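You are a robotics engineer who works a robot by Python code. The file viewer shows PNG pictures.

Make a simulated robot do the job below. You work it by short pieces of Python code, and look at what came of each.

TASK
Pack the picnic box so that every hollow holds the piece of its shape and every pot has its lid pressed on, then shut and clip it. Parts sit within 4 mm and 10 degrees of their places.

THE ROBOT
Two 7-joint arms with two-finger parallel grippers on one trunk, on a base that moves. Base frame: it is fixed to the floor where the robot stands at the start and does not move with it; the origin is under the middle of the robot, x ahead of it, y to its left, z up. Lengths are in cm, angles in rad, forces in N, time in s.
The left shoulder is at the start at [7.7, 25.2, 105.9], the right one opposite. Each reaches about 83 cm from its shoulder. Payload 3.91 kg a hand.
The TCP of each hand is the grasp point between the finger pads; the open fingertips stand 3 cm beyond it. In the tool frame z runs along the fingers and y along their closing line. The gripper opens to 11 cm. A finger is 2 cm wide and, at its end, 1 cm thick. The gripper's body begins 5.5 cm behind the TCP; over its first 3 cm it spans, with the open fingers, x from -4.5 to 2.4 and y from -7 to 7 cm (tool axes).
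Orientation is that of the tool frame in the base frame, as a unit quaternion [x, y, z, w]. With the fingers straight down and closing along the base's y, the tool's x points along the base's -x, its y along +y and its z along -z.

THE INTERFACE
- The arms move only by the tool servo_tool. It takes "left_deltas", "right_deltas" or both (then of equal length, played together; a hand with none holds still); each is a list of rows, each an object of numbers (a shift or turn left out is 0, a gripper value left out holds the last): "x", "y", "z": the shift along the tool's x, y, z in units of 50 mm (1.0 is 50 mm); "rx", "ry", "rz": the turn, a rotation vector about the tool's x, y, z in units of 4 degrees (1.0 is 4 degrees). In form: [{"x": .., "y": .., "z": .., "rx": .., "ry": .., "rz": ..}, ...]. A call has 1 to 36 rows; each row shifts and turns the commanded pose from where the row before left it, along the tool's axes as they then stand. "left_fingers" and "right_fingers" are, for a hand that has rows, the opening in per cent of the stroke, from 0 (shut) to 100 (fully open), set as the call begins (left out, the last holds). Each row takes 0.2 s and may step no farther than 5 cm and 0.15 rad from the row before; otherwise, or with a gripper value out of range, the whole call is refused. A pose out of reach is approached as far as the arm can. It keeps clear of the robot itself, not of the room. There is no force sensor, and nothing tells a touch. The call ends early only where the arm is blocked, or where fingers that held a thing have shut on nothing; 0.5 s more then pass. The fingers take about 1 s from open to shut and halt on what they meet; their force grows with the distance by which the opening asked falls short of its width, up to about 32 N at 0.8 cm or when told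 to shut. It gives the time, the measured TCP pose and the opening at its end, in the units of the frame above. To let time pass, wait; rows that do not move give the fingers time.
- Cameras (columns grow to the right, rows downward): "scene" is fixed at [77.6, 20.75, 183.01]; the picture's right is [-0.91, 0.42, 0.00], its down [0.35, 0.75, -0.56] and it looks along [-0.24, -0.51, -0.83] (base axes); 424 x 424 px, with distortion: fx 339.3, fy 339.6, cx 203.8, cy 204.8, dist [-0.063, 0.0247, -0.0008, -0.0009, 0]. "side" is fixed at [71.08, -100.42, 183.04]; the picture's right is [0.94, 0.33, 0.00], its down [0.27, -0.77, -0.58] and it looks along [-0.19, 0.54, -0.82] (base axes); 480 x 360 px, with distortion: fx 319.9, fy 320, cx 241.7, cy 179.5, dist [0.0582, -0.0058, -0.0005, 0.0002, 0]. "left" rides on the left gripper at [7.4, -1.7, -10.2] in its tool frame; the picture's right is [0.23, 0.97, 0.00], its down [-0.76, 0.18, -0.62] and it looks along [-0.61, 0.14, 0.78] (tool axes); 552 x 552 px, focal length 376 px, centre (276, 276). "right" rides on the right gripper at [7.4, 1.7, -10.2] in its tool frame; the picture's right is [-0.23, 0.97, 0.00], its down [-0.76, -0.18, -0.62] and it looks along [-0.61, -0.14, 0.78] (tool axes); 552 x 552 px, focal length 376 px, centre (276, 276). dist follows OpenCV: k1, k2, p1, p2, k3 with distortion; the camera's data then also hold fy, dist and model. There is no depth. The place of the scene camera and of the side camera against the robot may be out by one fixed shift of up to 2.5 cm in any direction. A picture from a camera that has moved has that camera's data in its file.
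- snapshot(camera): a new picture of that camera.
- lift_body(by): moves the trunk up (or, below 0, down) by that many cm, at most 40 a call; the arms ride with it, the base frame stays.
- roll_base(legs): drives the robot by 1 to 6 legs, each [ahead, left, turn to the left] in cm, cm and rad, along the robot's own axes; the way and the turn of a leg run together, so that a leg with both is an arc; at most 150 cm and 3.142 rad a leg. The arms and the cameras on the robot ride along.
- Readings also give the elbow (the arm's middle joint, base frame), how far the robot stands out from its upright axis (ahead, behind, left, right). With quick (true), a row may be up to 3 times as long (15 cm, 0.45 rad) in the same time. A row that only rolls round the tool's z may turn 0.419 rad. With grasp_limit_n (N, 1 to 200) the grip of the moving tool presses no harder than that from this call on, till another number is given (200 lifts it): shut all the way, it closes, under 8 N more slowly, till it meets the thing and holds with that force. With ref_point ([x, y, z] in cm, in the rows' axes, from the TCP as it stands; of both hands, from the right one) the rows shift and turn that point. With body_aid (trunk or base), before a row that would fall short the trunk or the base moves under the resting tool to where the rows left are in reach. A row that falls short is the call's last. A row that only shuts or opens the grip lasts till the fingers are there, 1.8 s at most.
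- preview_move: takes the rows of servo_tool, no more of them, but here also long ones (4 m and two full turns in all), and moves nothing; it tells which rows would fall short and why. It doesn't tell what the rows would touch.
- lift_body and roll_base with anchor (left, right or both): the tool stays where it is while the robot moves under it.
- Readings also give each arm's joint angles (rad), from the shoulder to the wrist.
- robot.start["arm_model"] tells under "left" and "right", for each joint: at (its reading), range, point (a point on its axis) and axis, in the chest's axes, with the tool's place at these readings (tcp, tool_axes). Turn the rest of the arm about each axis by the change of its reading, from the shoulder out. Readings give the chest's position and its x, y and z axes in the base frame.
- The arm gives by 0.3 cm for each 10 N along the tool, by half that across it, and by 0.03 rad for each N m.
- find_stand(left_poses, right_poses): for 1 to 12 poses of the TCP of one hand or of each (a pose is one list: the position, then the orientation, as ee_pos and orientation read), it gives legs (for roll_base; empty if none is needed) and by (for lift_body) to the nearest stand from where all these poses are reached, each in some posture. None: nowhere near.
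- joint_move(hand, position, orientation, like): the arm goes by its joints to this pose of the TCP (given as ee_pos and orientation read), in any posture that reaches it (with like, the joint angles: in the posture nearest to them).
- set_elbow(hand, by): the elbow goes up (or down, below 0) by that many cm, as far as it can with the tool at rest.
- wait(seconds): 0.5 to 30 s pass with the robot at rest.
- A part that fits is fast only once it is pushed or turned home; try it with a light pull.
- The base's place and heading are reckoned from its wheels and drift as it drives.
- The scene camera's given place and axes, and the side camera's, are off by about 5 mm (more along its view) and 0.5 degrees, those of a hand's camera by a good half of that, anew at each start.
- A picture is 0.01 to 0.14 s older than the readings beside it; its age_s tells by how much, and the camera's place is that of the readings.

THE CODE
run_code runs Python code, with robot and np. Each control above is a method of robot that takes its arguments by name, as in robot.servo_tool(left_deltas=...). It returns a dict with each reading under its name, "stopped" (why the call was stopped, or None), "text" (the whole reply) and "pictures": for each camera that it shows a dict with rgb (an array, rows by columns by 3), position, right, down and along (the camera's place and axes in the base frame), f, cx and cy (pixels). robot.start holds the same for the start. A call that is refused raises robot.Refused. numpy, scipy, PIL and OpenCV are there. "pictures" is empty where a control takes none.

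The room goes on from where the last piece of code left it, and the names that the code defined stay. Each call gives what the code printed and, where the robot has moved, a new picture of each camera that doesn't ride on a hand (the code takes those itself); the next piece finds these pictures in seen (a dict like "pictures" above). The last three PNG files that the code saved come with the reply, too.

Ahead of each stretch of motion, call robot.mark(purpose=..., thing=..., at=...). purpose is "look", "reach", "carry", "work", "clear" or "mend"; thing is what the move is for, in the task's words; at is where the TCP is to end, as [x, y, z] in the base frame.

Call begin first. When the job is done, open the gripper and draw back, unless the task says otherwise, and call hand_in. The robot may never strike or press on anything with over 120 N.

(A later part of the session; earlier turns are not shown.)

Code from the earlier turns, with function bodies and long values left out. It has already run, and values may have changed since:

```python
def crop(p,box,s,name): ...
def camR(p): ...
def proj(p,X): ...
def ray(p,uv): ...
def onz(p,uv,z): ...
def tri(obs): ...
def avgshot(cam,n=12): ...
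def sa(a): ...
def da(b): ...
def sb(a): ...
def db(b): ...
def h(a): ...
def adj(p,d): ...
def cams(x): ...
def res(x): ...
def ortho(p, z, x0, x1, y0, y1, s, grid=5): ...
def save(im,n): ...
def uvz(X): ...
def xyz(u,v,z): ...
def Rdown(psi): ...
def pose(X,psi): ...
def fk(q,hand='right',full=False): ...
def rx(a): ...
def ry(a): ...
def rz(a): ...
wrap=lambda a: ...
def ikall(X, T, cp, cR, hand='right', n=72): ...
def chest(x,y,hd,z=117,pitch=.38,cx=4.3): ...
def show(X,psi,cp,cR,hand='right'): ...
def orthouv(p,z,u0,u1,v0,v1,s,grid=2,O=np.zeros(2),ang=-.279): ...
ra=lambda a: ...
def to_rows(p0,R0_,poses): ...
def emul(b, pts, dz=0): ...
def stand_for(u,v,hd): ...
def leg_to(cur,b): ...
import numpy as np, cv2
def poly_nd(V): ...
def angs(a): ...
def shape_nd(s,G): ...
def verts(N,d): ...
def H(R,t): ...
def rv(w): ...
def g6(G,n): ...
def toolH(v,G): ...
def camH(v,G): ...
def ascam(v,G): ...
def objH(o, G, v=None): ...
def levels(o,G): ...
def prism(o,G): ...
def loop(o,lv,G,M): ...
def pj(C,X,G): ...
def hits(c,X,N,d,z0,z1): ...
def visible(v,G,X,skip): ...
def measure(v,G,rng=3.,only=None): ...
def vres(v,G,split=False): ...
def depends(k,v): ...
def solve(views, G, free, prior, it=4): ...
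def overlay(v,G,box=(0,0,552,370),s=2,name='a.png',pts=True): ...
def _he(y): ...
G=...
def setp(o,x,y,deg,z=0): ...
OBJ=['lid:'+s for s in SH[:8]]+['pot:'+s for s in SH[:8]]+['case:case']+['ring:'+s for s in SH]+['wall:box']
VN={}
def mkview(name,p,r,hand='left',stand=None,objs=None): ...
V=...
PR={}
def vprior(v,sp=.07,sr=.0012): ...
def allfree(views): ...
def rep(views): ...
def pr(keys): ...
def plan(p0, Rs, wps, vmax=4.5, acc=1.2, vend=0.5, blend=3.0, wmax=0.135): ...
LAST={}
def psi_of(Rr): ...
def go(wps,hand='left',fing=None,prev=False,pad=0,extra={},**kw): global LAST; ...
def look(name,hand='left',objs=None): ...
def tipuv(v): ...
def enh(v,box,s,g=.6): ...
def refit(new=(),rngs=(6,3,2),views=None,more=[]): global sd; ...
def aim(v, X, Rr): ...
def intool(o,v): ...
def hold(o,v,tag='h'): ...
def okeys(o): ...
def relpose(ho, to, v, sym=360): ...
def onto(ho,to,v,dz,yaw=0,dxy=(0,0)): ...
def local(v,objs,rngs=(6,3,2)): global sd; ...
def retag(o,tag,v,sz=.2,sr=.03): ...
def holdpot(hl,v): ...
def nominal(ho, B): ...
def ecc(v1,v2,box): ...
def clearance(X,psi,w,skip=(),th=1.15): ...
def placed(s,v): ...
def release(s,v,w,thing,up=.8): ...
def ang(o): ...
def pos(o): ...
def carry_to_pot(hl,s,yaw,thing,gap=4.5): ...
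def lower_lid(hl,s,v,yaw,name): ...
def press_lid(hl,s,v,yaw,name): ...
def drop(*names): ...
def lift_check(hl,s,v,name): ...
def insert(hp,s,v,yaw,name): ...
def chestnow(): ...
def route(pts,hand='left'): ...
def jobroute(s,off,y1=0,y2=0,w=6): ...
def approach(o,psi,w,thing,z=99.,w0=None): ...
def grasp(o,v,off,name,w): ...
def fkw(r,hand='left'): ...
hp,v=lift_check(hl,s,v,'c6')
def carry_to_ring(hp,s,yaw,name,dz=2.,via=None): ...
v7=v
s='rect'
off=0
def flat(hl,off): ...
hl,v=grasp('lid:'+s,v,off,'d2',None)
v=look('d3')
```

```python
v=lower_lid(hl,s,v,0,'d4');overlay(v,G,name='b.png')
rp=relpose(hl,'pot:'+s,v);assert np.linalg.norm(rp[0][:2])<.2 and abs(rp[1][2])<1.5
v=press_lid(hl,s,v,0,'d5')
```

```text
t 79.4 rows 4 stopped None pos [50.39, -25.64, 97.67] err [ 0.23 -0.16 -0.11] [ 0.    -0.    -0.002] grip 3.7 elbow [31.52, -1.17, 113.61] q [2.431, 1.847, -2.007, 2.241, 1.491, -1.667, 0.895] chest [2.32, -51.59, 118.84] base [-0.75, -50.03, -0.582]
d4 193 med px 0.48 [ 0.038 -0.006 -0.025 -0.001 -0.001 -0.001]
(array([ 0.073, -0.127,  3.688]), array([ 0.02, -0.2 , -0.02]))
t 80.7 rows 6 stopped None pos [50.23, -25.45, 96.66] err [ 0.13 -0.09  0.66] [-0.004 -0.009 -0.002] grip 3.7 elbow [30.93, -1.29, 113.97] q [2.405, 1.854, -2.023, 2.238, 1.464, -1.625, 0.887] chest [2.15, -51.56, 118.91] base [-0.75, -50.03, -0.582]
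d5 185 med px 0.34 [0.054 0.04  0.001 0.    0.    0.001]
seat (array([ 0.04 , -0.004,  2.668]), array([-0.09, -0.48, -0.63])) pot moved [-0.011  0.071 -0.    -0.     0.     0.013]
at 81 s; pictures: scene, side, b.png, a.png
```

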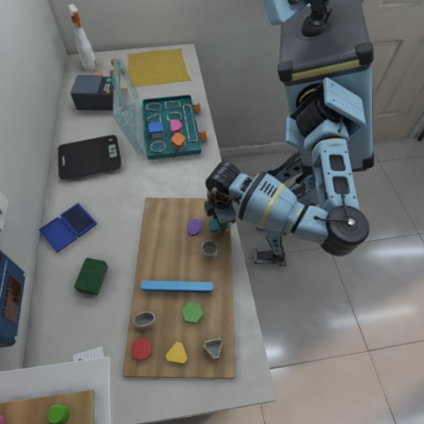

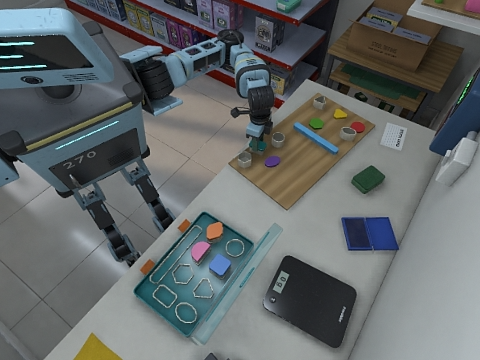

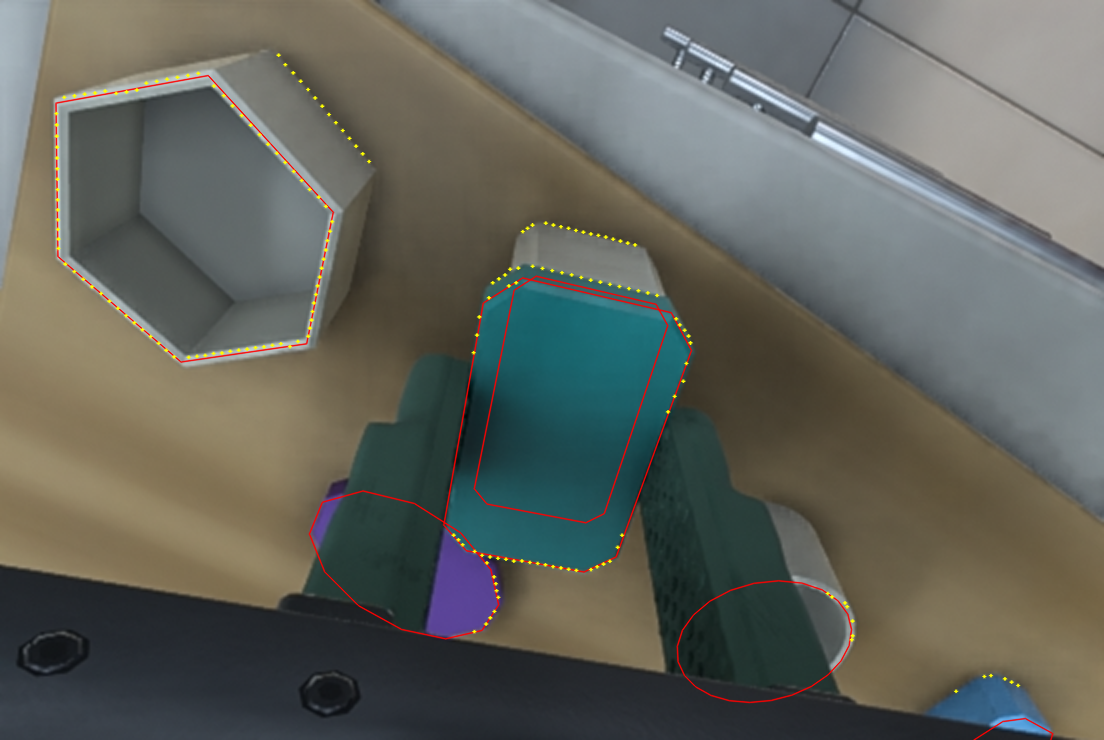

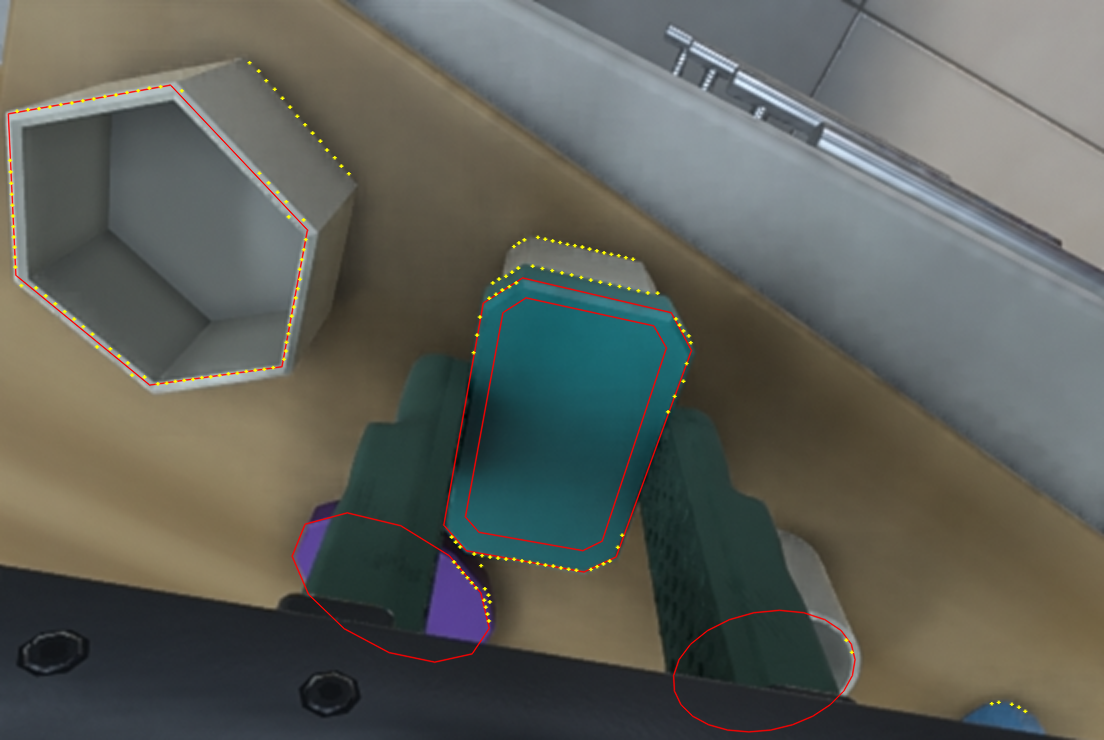

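```python
drop('d4')
hp,v=lift_check(hl,s,v,'d6')
v=carry_to_ring(hp,s,0,'d7')
```

```text
t 81.8 rows 4 stopped None pos [50.33, -25.51, 98.22] err [ 0.23 -0.15 -0.18] [-0.001  0.    -0.002] grip 3.7 elbow [31.17, -1.36, 114.39] q [2.41, 1.847, -1.967, 2.238, 1.511, -1.679, 0.89] chest [2.32, -51.58, 118.79] base [-0.75, -50.03, -0.582]
pot bottom edge px [(17, np.float64(1.06))]
d6 187 med px 0.38 [ 0.015  0.057 -0.015 -0.001 -0.001 -0.001]
[ 0.053 -0.005 -0.174  0.003 -0.006  0.003] [ 0.01  -0.006 -2.883 -0.    -0.     0.013]
psi -16.274260997015734 [(8.47, 'lid:half:p'), (8.75, 'pot:half:p')]
t 86.3 rows 20 stopped None pos [42.8, -84.37, 98.89] err [-0.01  0.03 -0.1 ] [0.    0.    0.005] grip 3.7 elbow [42.16, -53.65, 122.27] q [2.1, -0.066, -1.855, 1.038, 1.852, -1.398, 1.361] chest [2.18, -51.59, 119.02] base [-0.75, -50.03, -0.582]
d1 139 med px 0.45 [-0.007 -0.02   0.039 -0.     0.001  0.   ]
d3 218 med px 0.36 [ 0.046 -0.047 -0.02  -0.    -0.001 -0.002]
d6 187 med px 0.27 [ 0.005  0.049 -0.001 -0.001 -0.001 -0.001]
d7 510 med px 0.20 [-0.014  0.066 -0.038  0.     0.002 -0.   ]
zb 90.795(0.031), zf 91.099(0.038), fy 0.057(0.009), hlid 0.803(0.007), hpot 3.322(0.008), olid 0.312(0.003)
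he [-0.14  -0.155 -0.128 -0.001 -0.002 -0.002]
(array([0.107, 0.109, 1.854]), array([0.05, 0.02, 0.26]))
at 86 s; pictures: scene, side, b.png, a.png
```

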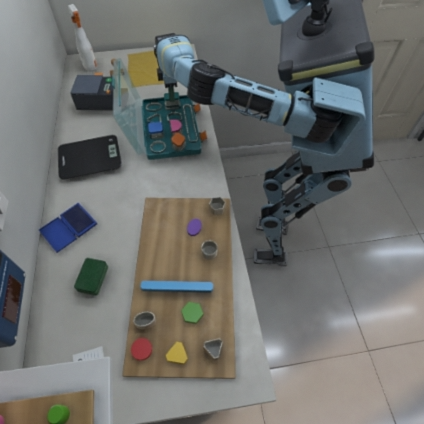

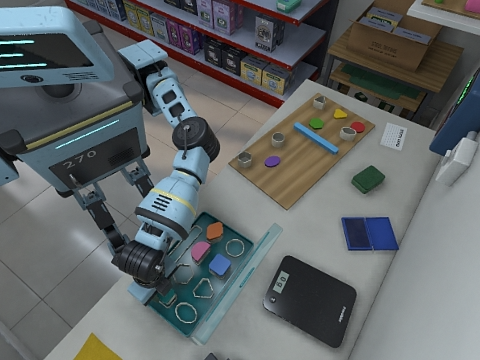

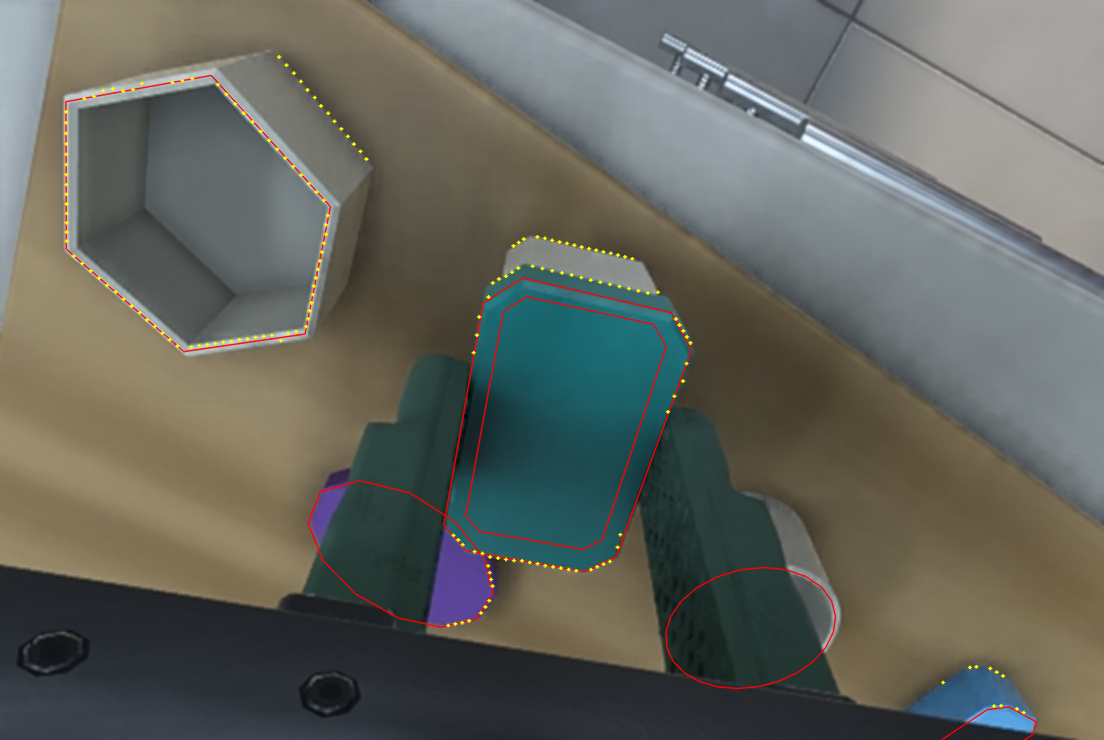

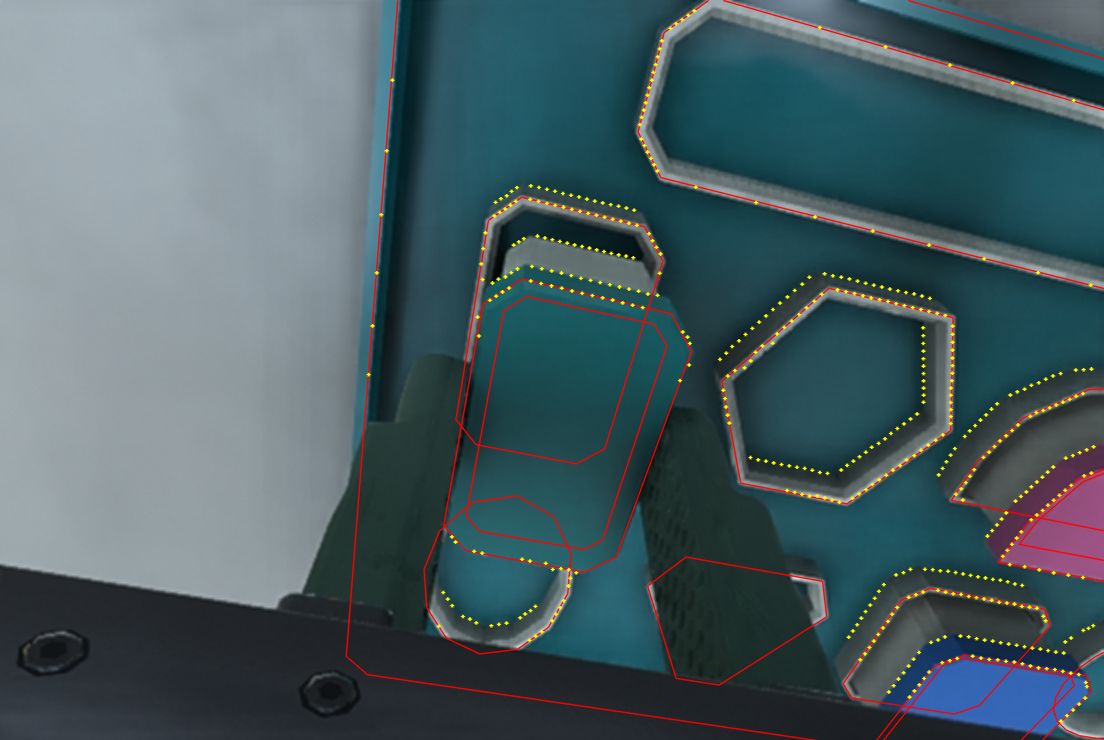

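```python
v,rp=insert(hp,s,v,0,'d8')
print(ang('lid:hex'),ang('pot:hex'));jobroute('hex',-30,0,60,w=6.1);jobroute('hex',-30,0,0,w=6.1)
print([(o,round(G[o+'.z']+G['zb']-G['zf'],2)) for o in OBJ if o.endswith(':p')])
```

```text
t 87.6 rows 6 stopped None pos [42.92, -84.55, 96.95] err [ 0.22 -0.05  0.22] [ 0.002 -0.004 -0.   ] grip 3.7 elbow [41.59, -54.05, 121.03] q [2.065, -0.077, -1.864, 1.025, 1.826, -1.379, 1.356] chest [2.14, -51.54, 119.03] base [-0.75, -50.03, -0.582]
d8 446 med px 0.23 [ 0.066  0.075  0.043 -0.001  0.002  0.001]
in hollow (array([ 0.047, -0.012,  0.033]), array([ 0.09, -0.12, -0.15]))
-4.046199819583177 15.564897368738702
lid:hex -34 [(1.43, 'case:case'), (3.94, 'lid:tri')] [(45, [1.12, -0.62]), (60, [1.12, -0.54]), (85, [1.12, -0.49]), (85, [1.12, -0.49])]
pot:hex -14 [(5.07, 'lid:oval'), (9.12, 'pot:round')] [(45, [2.35, 1.01]), (60, [2.35, 1.05]), (85, [2.35, 1.04])]
ring:hex 15 [(0.96, 'lid:half:p'), (1.22, 'pot:half:p')] [(45, [1.37, 1.86]), (60, [1.37, 1.95]), (85, [1.37, 2.01])]
every row is in reach
lid:hex -34 [(1.43, 'case:case'), (3.94, 'lid:tri')] [(45, [1.12, -0.62]), (60, [1.12, -0.54]), (85, [1.12, -0.49]), (85, [1.12, -0.49])]
pot:hex -14 [(5.07, 'lid:oval'), (9.12, 'pot:round')] [(45, [2.35, 1.01]), (60, [2.35, 1.05]), (85, [2.35, 1.04])]
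ring:hex -45 [(0.3, 'lid:half:p'), (0.61, 'pot:half:p')] [(45, [1.37, 0.81]), (60, [1.37, 0.9]), (85, [1.37, 0.96])]
every row is in reach
[('lid:square:p', np.float64(2.81)), ('pot:square:p', np.float64(0.07)), ('lid:diamond:p', np.float64(2.68)), ('pot:diamond:p', np.float64(0.03)), ('lid:half:p', np.float64(2.8)), ('pot:half:p', np.float64(0.07))]
at 88 s; pictures: scene, side, a.png
```

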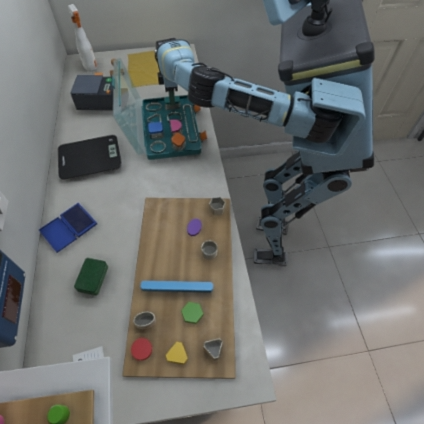

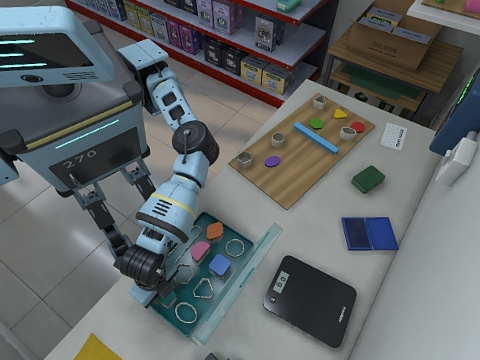

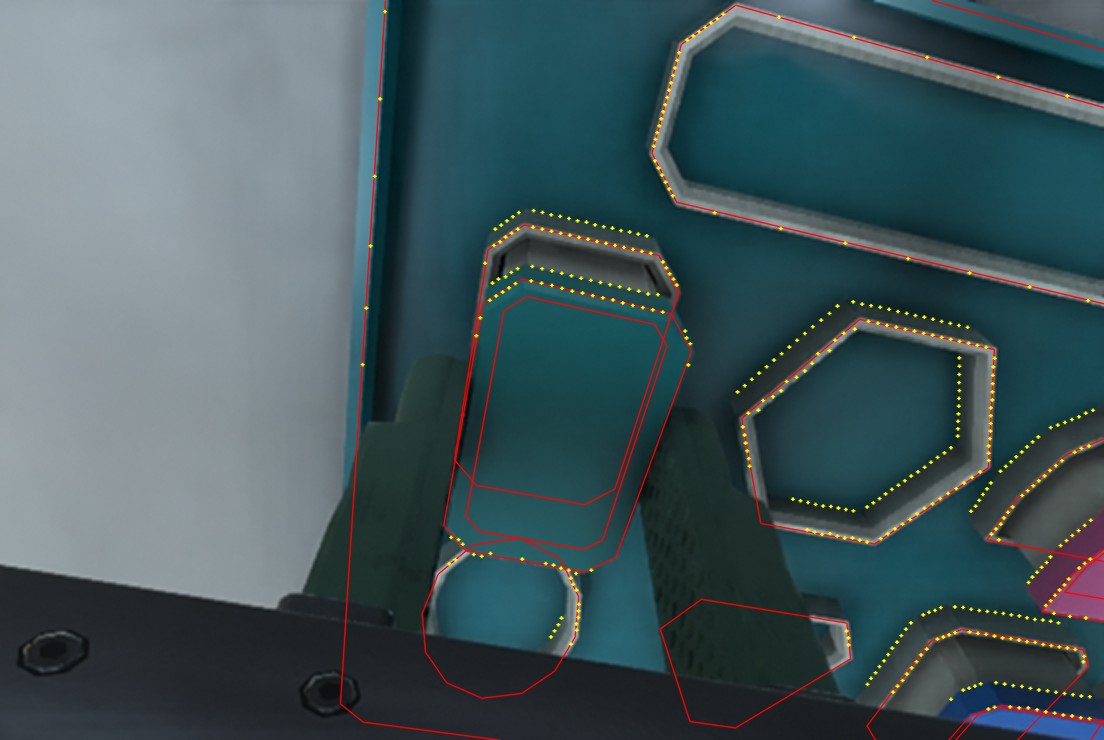

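```python
release('rect',v,6.5,'rectangular pot with its lid',up=.4)
drop('d6')
s='hex';off=-30
approach('lid:'+s,ang('lid:'+s)+off,6.5,'hexagonal lid')
v=look('e1');refit([v]);overlay(v,G);print(intool('lid:'+s,v))
```

```text
t 88.4 rows 1 stopped None pos [42.87, -84.45, 97.04] err [ 0.17  0.05 -0.09] [-0.005 -0.001 -0.   ] grip 6.51 elbow [42.51, -53.85, 121.53] q [2.068, -0.066, -1.861, 1.042, 1.824, -1.37, 1.361] chest [2.17, -51.6, 119.01] base [-0.75, -50.03, -0.582]
clearance [(1.24, 'case:case'), (3.74, 'lid:tri')]
t 93.8 rows 25 stopped None pos [68.22, -5.09, 98.8] err [ 0.08 -0.17 -0.2 ] [0.    0.    0.004] grip 6.51 elbow [37.43, -4.57, 117.72] q [2.358, 1.614, -1.951, 1.138, 1.546, -1.585, -0.482] chest [2.25, -51.58, 118.94] base [-0.75, -50.03, -0.582]
d1 139 med px 0.48 [-0.002 -0.016  0.023 -0.     0.001  0.   ]
d3 221 med px 0.44 [ 0.063 -0.042 -0.025 -0.    -0.001 -0.001]
d7 510 med px 0.21 [-0.016  0.069 -0.038 -0.     0.002  0.   ]
e1 251 med px 0.28 [-0.027  0.04   0.078  0.001 -0.    -0.   ]
zb 90.785(0.031), zf 91.093(0.038), fy 0.056(0.009), hlid 0.805(0.007), hpot 3.328(0.008), olid 0.311(0.003)
he [-0.151 -0.158 -0.128 -0.001 -0.001 -0.002]
(array([-0.118,  0.048, -5.198]), array([-0.019, -0.012, 29.908]))
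at 94 s; pictures: scene, side, a.png
```

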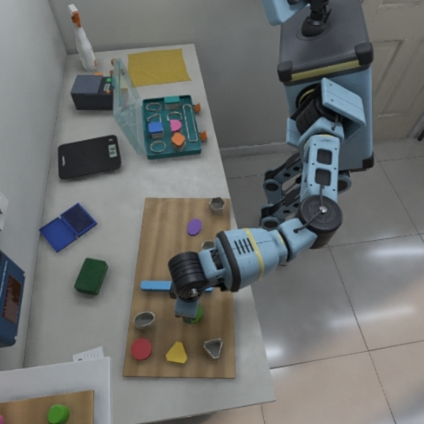

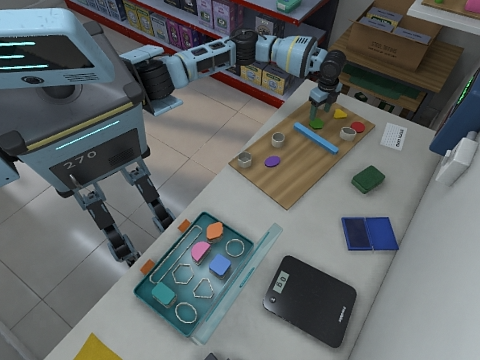

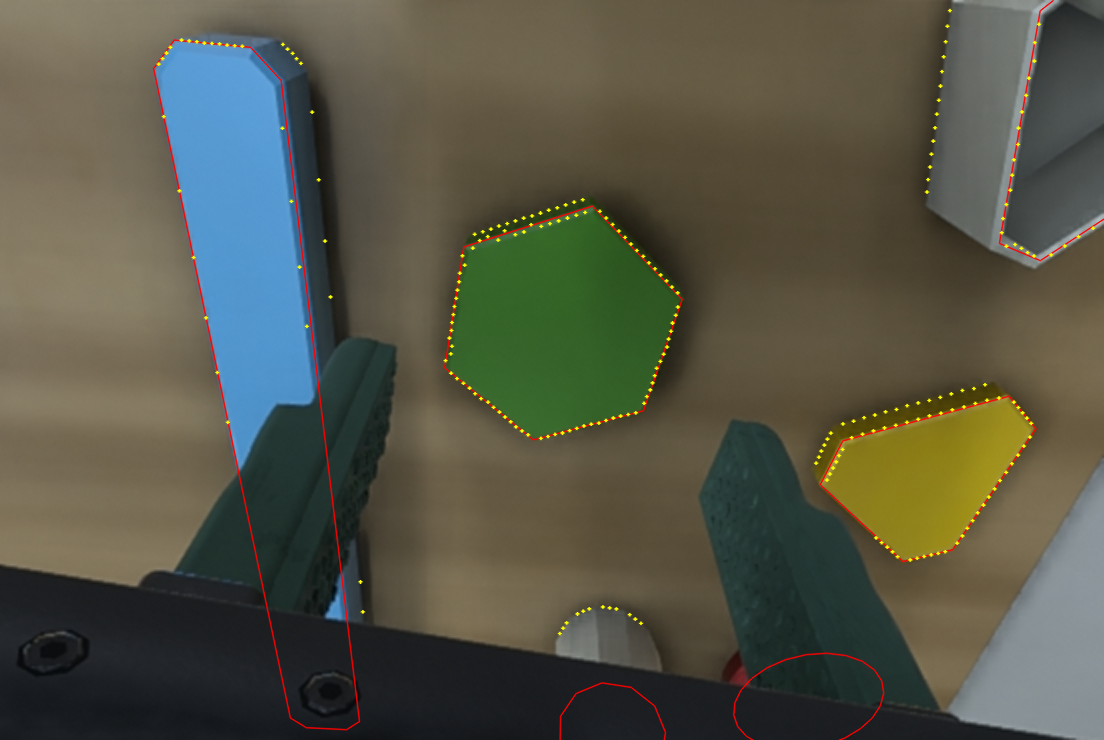

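```python
hl,v=grasp('lid:'+s,v,off,'e2',None);flat(hl,off)
assert 5.0<LAST['left_grip_width']<5.4
carry_to_pot(hl,s,0,'hexagonal lid')
v=look('e3');refit([v]);overlay(v,G,name='b.png');print(g6(G,hl),relpose(hl,'pot:'+s,v))
```

```text
t 95.2 rows 6 stopped None pos [68.16, -4.85, 93.86] err [ 0.09 -0.04 -0.14] [ 0.    -0.     0.005] grip 6.54 elbow [37.65, -4.69, 117.48] q [2.248, 1.6, -2.03, 1.121, 1.635, -1.417, -0.492] chest [2.25, -51.59, 118.94] base [-0.75, -50.03, -0.582]
e2 194 med px 0.47 [ 0.026 -0.086  0.002 -0.001  0.002  0.001]
lid in tool [ 0.023 -0.002 -0.131] [ 0.1   -0.098 29.849]
t 96.2 rows 1 stopped None pos [68.12, -4.85, 93.88] err [ 0.05 -0.04 -0.12] [ 0.001  0.002 -0.001] grip 5.19 elbow [37.65, -4.69, 117.48] q [2.246, 1.602, -2.026, 1.122, 1.634, -1.419, -0.496] chest [2.25, -51.58, 118.94] base [-0.75, -50.03, -0.582]
psi -14.333078093132205
t 99.3 rows 14 stopped None pos [47.99, -32.49, 101.56] err [ 0.37 -0.02 -0.18] [-0.003  0.004 -0.005] grip 5.19 elbow [36.64, -4.14, 117.16] q [2.416, 1.651, -1.922, 2.346, 1.625, -1.672, 1.033] chest [2.15, -51.58, 118.84] base [-0.75, -50.03, -0.582]
d3 221 med px 0.39 [ 0.094 -0.04  -0.026 -0.    -0.001 -0.001]
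d7 510 med px 0.20 [-0.019  0.069 -0.039 -0.     0.002  0.   ]
e1 249 med px 0.32 [-0.024  0.042  0.076  0.001 -0.    -0.   ]
e3 194 med px 0.23 [-0.074 -0.019  0.13   0.    -0.    -0.   ]
zb 90.778(0.029), zf 91.086(0.037), fy 0.054(0.008), hlid 0.803(0.007), hpot 3.320(0.008), olid 0.312(0.003)
he [-0.153 -0.158 -0.125 -0.001 -0.001 -0.002]
[ 0.049  0.005 -0.142 -0.    -0.006  0.525] (array([ 0.244, -0.05 ,  7.812]), array([-0.27, -0.16, -0.07]))
at 99 s; pictures: scene, side, b.png
```

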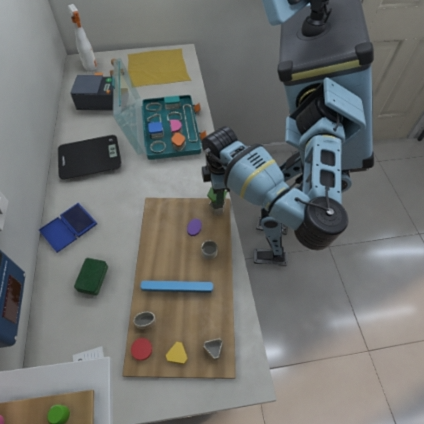

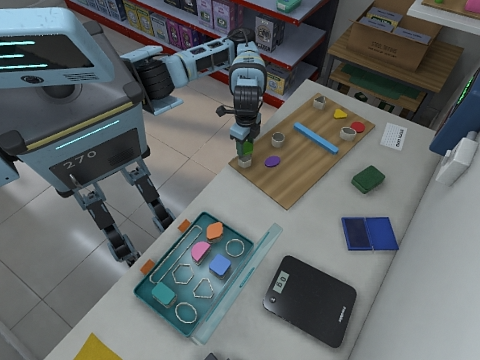

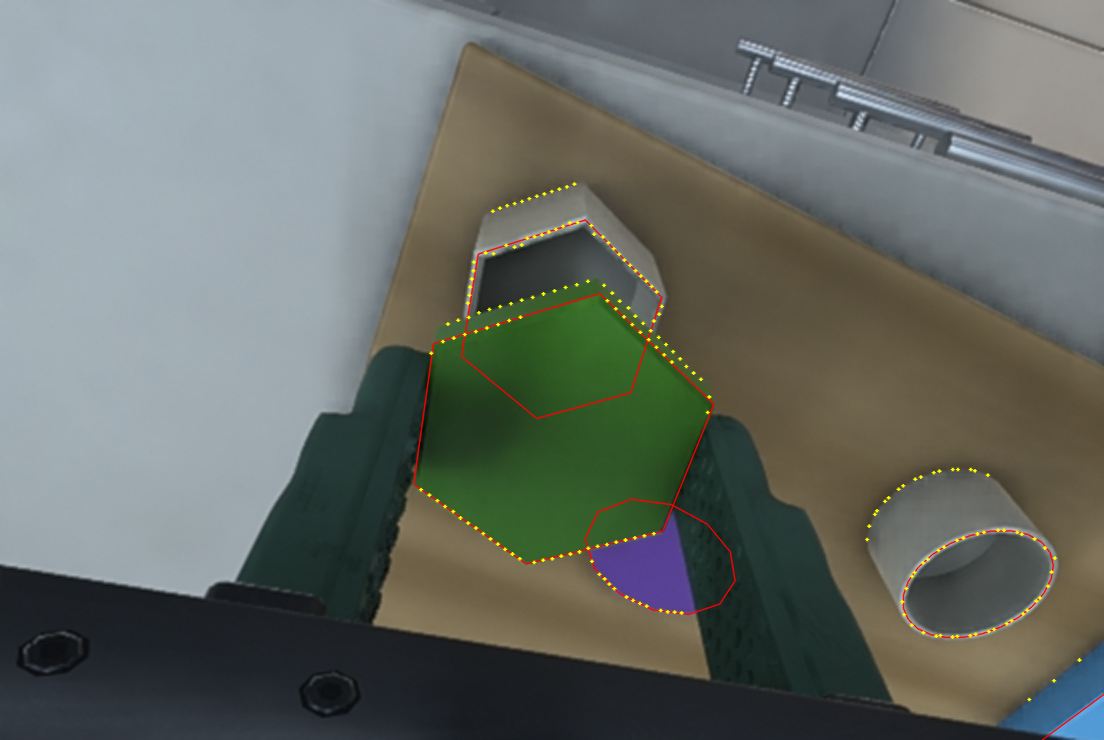

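```python
v=lower_lid(hl,s,v,0,'e4')
rp=relpose(hl,'pot:'+s,v);assert np.linalg.norm(rp[0][:2])<.2 and abs(rp[1][2])<1.5
v=press_lid(hl,s,v,0,'e5')
```

```text
t 100.4 rows 4 stopped None pos [47.54, -32.45, 97.47] err [ 0.15 -0.01 -0.18] [-0.008  0.002 -0.006] grip 5.19 elbow [36.24, -3.72, 116.8] q [2.32, 1.665, -1.981, 2.358, 1.518, -1.56, 1.03] chest [2.14, -51.58, 118.84] base [-0.75, -50.03, -0.582]
e4 164 med px 0.27 [ 0.011  0.039  0.061 -0.    -0.     0.   ]
(array([-0.049,  0.06 ,  3.651]), array([-0.28, -0.15, -0.07]))
t 101.7 rows 6 stopped None pos [47.76, -32.53, 96.59] err [ 0.32 -0.02  0.67] [-0.002 -0.007 -0.005] grip 5.19 elbow [36.43, -3.97, 117.12] q [2.29, 1.646, -1.995, 2.349, 1.491, -1.534, 1.038] chest [1.94, -51.52, 119.01] base [-0.75, -50.03, -0.582]
e5 151 med px 0.22 [-0.004 -0.008 -0.012 -0.001  0.     0.001]
seat (array([ 0.014, -0.031,  2.704]), array([ 0.31, -0.41, -0.01])) pot moved [ 0.039 -0.047  0.     0.     0.     0.001]
at 102 s; pictures: scene, side, a.png
```

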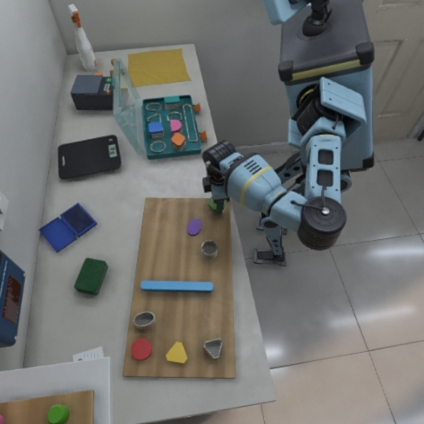

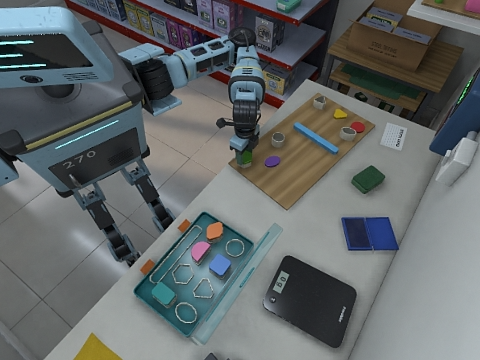

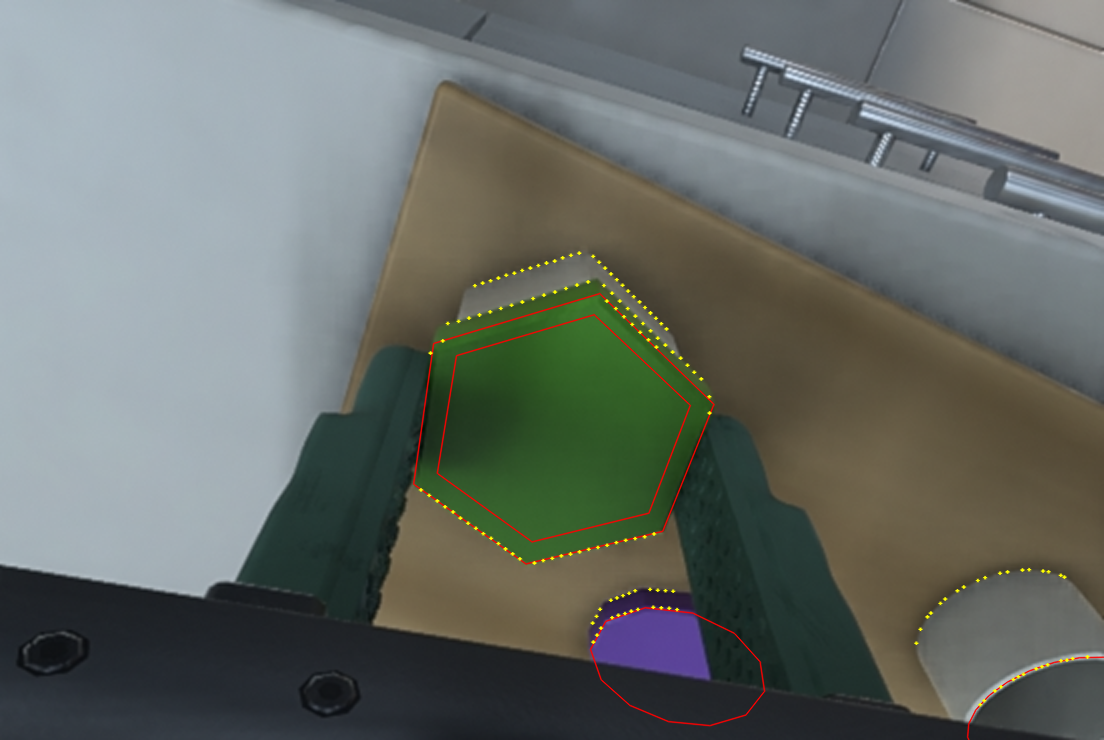

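```python
drop('e4')
hp,v=lift_check(hl,s,v,'e6')
v=carry_to_ring(hp,s,60,'e7')
```

```text
t 103.0 rows 4 stopped None pos [47.62, -32.57, 98.26] err [ 0.18 -0.06 -0.06] [-0.003  0.002 -0.005] grip 5.19 elbow [36.24, -3.99, 117.03] q [2.307, 1.649, -1.946, 2.354, 1.539, -1.583, 1.04] chest [2.24, -51.69, 118.98] base [-0.75, -50.03, -0.582]
pot bottom edge px [(28, np.float64(0.61))]
e6 170 med px 0.24 [ 0.014 -0.021  0.004 -0.    -0.     0.001]
[ 0.049  0.005 -0.142 -0.    -0.006  0.525] [ 0.02   0.008 -2.864 -0.    -0.     0.525]
psi 14.394929048443872 [(0.99, 'lid:half:p'), (1.25, 'pot:half:p')]
t 106.6 rows 17 stopped None pos [44.98, -77.28, 98.8] err [ 0.23 -0.   -0.15] [-0.004 -0.002 -0.005] grip 5.19 elbow [46.62, -46.86, 123.92] q [2.15, 0.178, -1.878, 1.381, 1.819, -1.344, 1.977] chest [2.12, -51.59, 119.08] base [-0.75, -50.03, -0.582]
e1 247 med px 0.27 [-0.021  0.031  0.082  0.001 -0.    -0.   ]
e3 194 med px 0.23 [-0.084 -0.009  0.165  0.    -0.001 -0.001]
e6 170 med px 0.18 [ 0.012 -0.017  0.029 -0.    -0.     0.   ]
e7 547 med px 0.25 [-0.01  -0.105 -0.037 -0.     0.001 -0.   ]
zb 90.794(0.028), zf 91.062(0.034), fy 0.052(0.008), hlid 0.798(0.006), hpot 3.315(0.007), olid 0.312(0.003)
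he [-0.16  -0.161 -0.117 -0.002 -0.001 -0.002]
(array([ 0.101, -0.017,  1.916]), array([-0.17, -0.06, 59.85]))
at 107 s; pictures: scene, side, b.png, a.png
```

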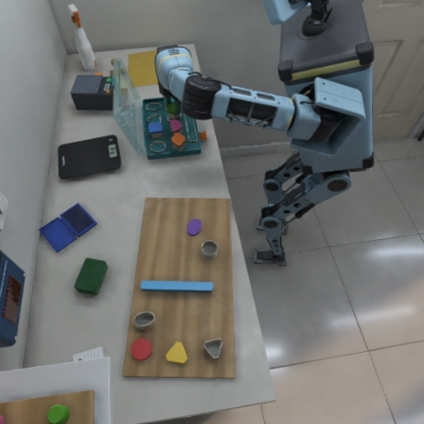

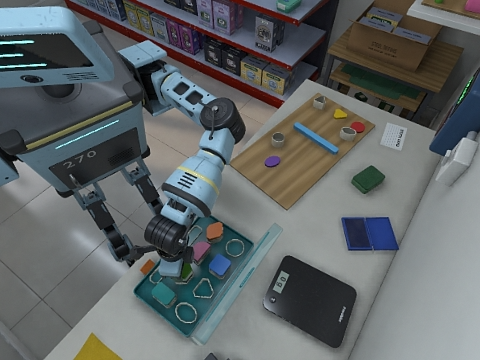

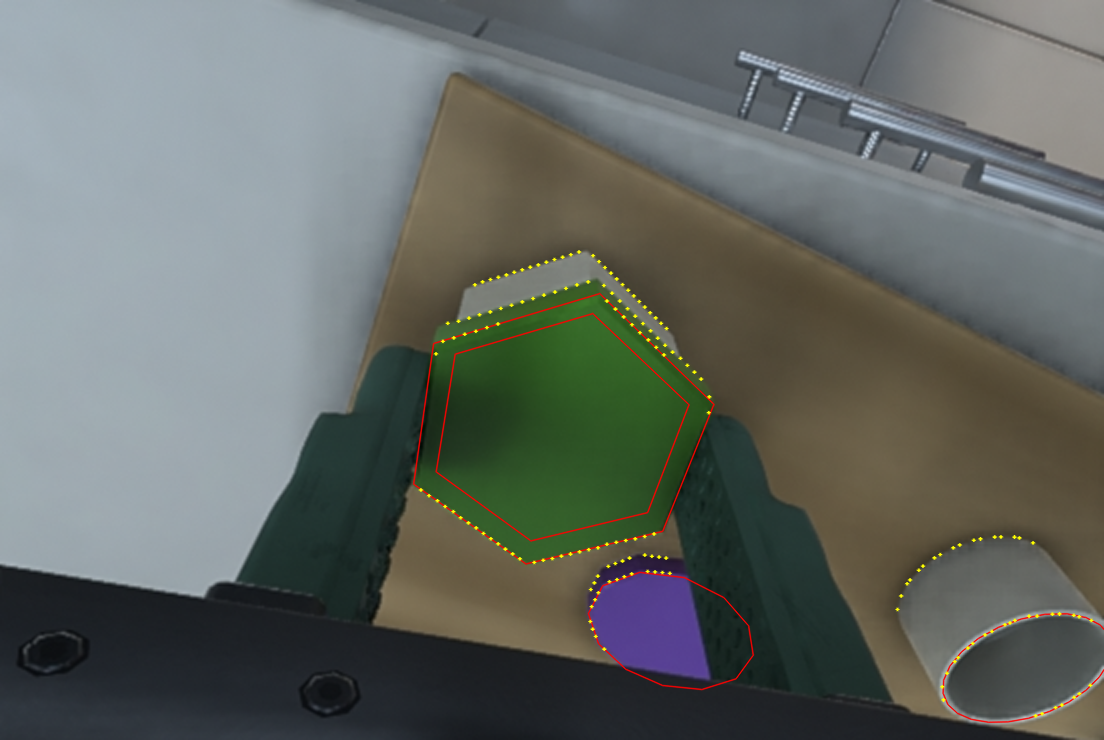

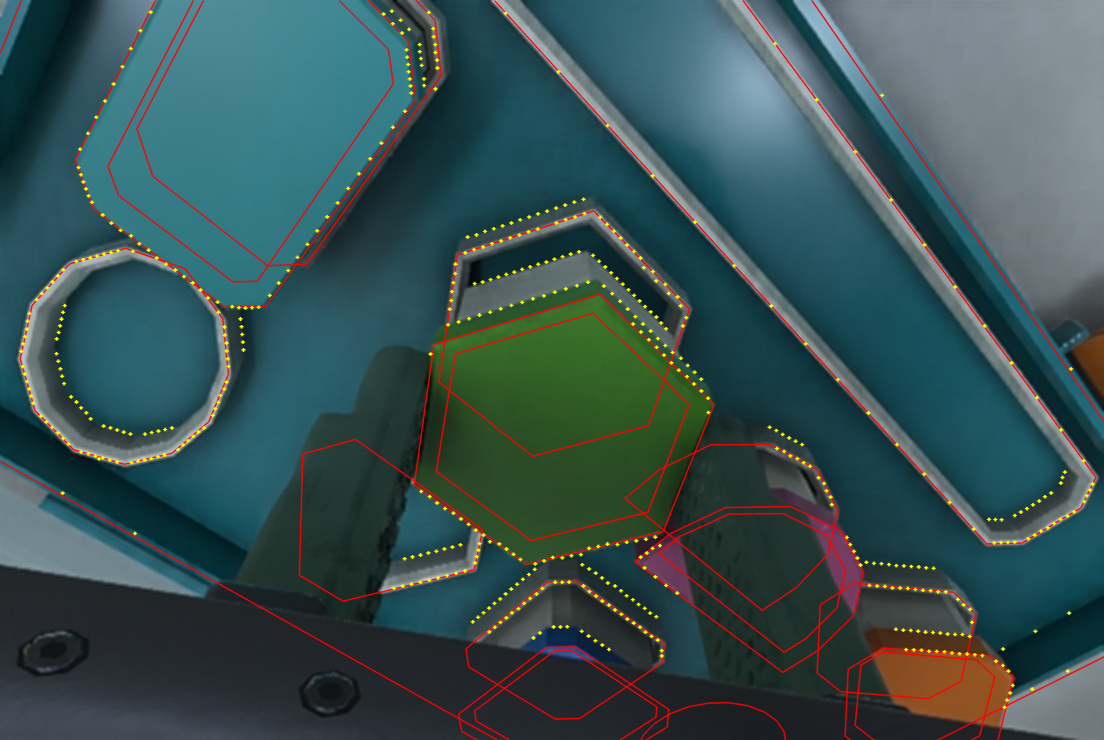

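```python
v,rp=insert(hp,s,v,60,'e8')
def boxortho(v,z,u0,u1,v0,v1,s,grid=1): return orthouv(ascam(v,G),z,u0,u1,v0,v1,s,grid,g6(G,'box')[:2],G['box.rz'])
def inbox(X): return (np.array(X)-np.r_[g6(G,'box')[:2],0])@rz(G['box.rz'])
def frombox(a,b,z): return rz(G['box.rz'])@np.array([a,b,z])+np.r_[g6(G,'box')[:2],0]
print(g6(G,'ring:case'),G['box.a'],G['hwall'],G['hringc'],G['hcase'],G['case.b'],G['case.a'])
for n in['c7','d7','e7','L2','R0']: print(n,inbox(camH(VN[n],G)[:3,3]))
save(np.vstack([boxortho(VN[n],93.0,-14,-5,-14,14,44) for n in['c7','e7','L2']]),'b.png')
```

```text
t 108.1 rows 6 stopped None pos [44.79, -77.28, 97.02] err [ 0.13 -0.    0.39] [-0.005 -0.003 -0.005] grip 5.19 elbow [46.65, -47.25, 123.25] q [2.131, 0.169, -1.911, 1.377, 1.81, -1.306, 1.979] chest [1.97, -51.66, 118.94] base [-0.75, -50.03, -0.582]
e8 476 med px 0.29 [-0.028 -0.018 -0.1   -0.001  0.001  0.001]
in hollow (array([0.063, 0.001, 0.016]), array([-0.16, -0.09, 59.92]))
[-7.452 -0.085  0.     0.     0.     1.571] 9.727236839132505 1.8458874510484358 0.7756451937289135 1.826529149476133 1.1825921456828028 9.963775890049604
c7 [  0.11   -3.598 109.424]
d7 [ -8.994 -12.81  109.173]
e7 [ -7.139  -8.901 109.183]
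L2 [-21.098  -7.216 134.195]
R0 [-32.881  31.651 131.838]
at 108 s; pictures: scene, side, a.png, b.png
```

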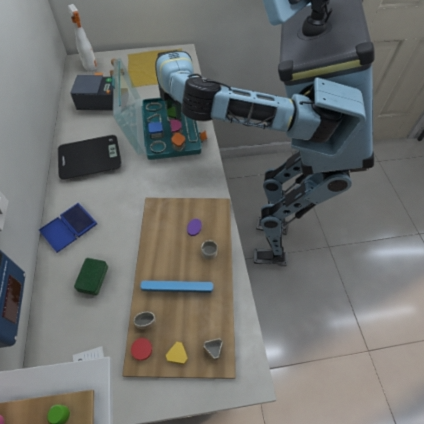

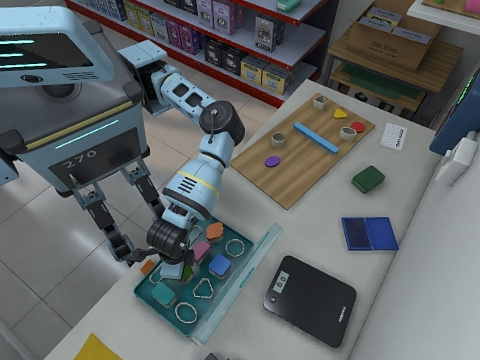

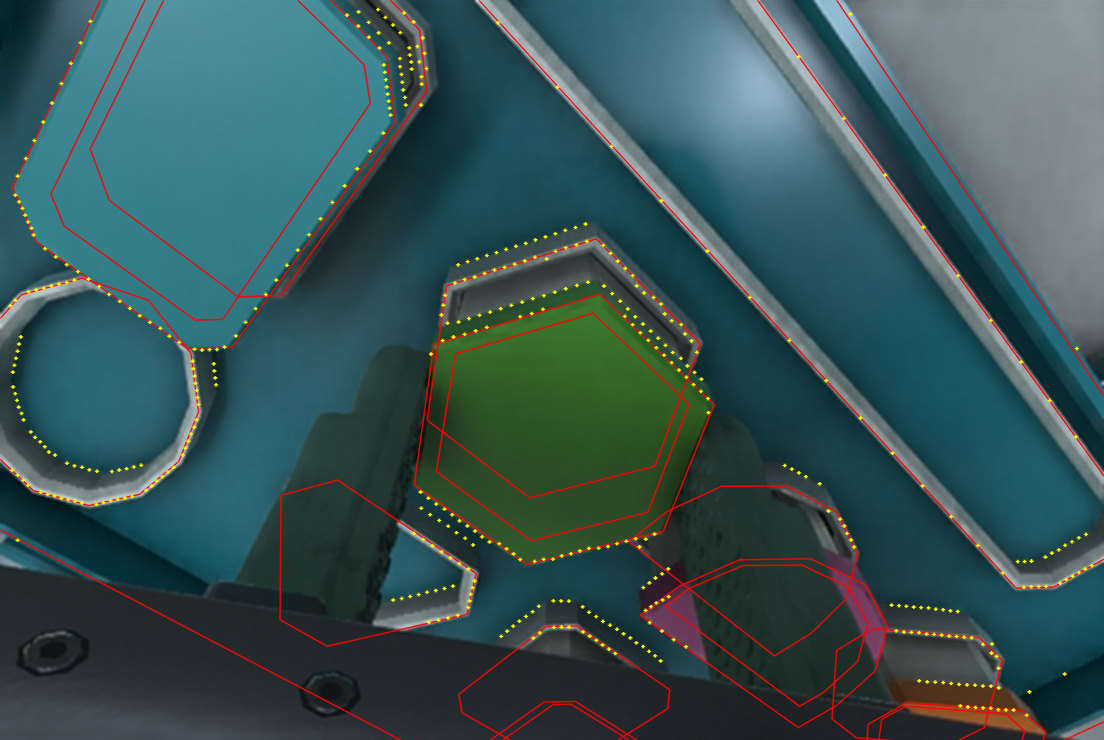

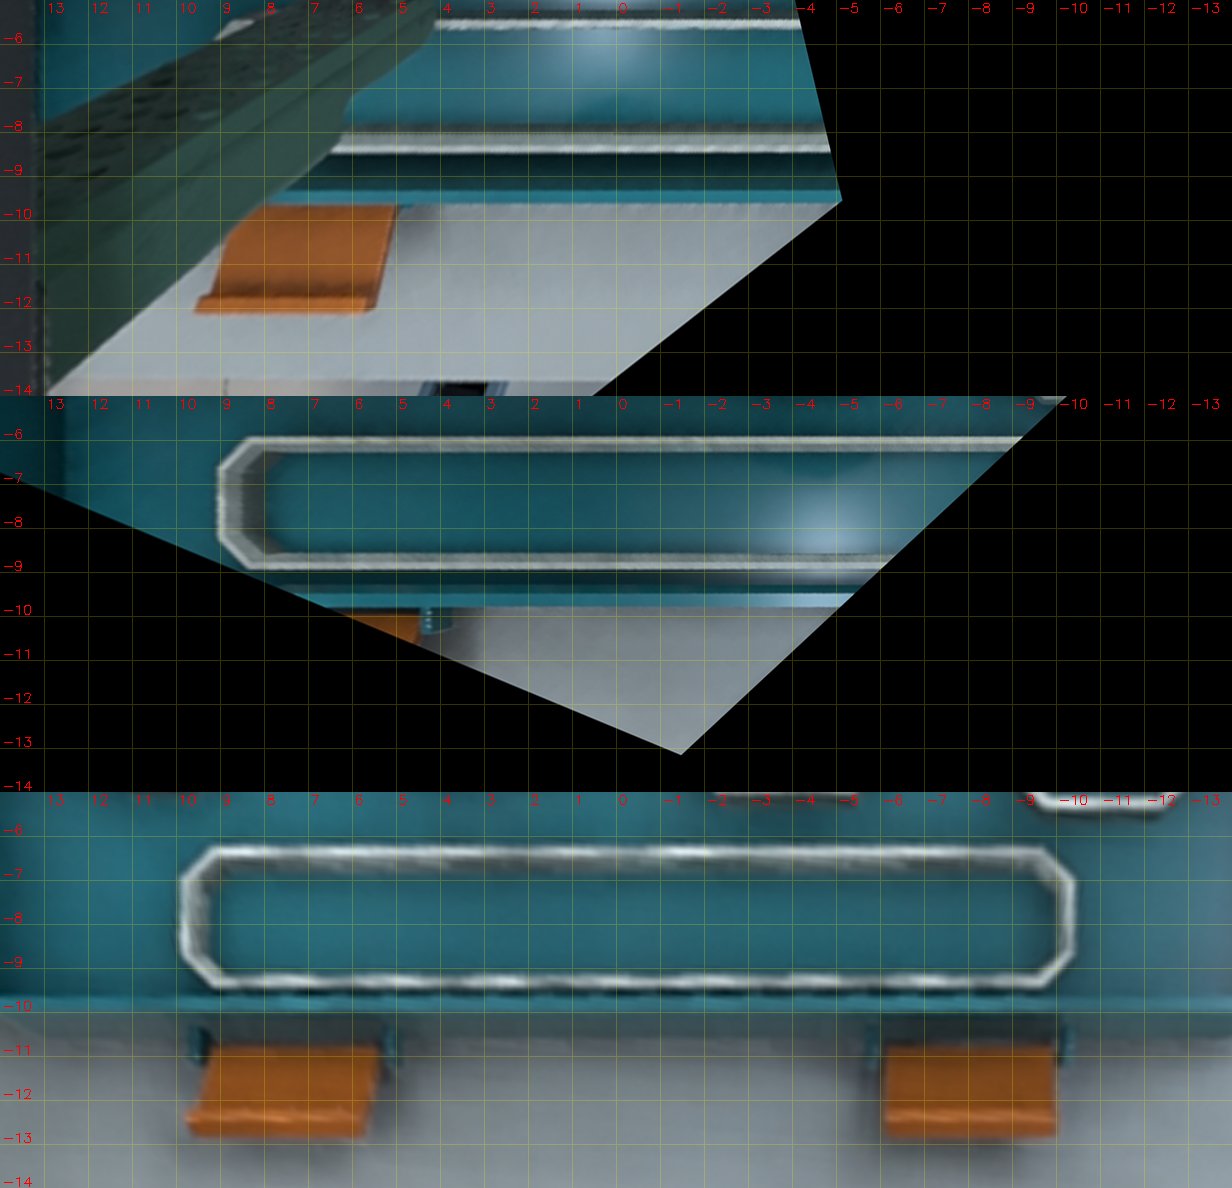

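```python
release('hex',v,6.0,'hexagonal pot with its lid',up=.45)
drop('e6')
for w in V+[dict(objs=OBJ)]: w['skip']=list(w.get('skip',[]))+[('wall:box','ridge'),('wall:box','inb')]
_mk=mkview
def mkview(*a,**k):
    v=_mk(*a,**k);v['skip']=[('wall:box','ridge'),('wall:box','inb')];return v
G['hwall']=1.55;G['box.a']=9.7;G['box.b']=15.35
for k in('hwall','box.a','box.b'): PR[k]=(G[k],.001)
for k in('x','y'): PR['ring:case.'+k]=(G['ring:case.'+k],.001)
s='case';o='case:case'
approach(o,ang(o),4,'long case',z=101)
v=look('f1');refit([v]);overlay(v,G);print(intool(o,v))
```

```text
t 108.9 rows 1 stopped None pos [44.8, -77.23, 97.05] err [ 0.14  0.05 -0.03] [-0.002  0.005 -0.003] grip 5.97 elbow [46.65, -47.25, 123.25] q [2.131, 0.171, -1.906, 1.375, 1.817, -1.312, 1.974] chest [2.21, -51.57, 119.01] base [-0.75, -50.03, -0.582]
clearance [(6.88, 'pot:oval'), (8.95, 'pot:round')]
t 113.4 rows 21 stopped None pos [69.43, -13.0, 100.83] err [ 0.16  0.11 -0.17] [0.001 0.006 0.001] grip 5.97 elbow [39.36, -6.03, 118.9] q [2.278, 1.527, -1.866, 1.265, 1.576, -1.609, -0.122] chest [2.22, -51.57, 119.02] base [-0.75, -50.03, -0.582]
e1 245 med px 0.27 [-0.034  0.026  0.089  0.001 -0.     0.   ]
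e3 194 med px 0.23 [-0.078 -0.01   0.166 -0.    -0.001 -0.   ]
e7 533 med px 0.25 [-0.003 -0.107 -0.031 -0.     0.001  0.   ]
f1 85 med px 0.30 [ 0.067 -0.004 -0.05  -0.    -0.    -0.   ]
zb 90.800(0.028), zf 91.081(0.034), fy 0.050(0.008), hlid 0.799(0.006), hpot 3.317(0.007), olid 0.312(0.003)
he [-0.165 -0.163 -0.11  -0.002 -0.001 -0.002]
(array([-0.091, -0.172, -7.091]), array([ 0.089, -0.258, -0.079]))
at 113 s; pictures: scene, side, a.png
```

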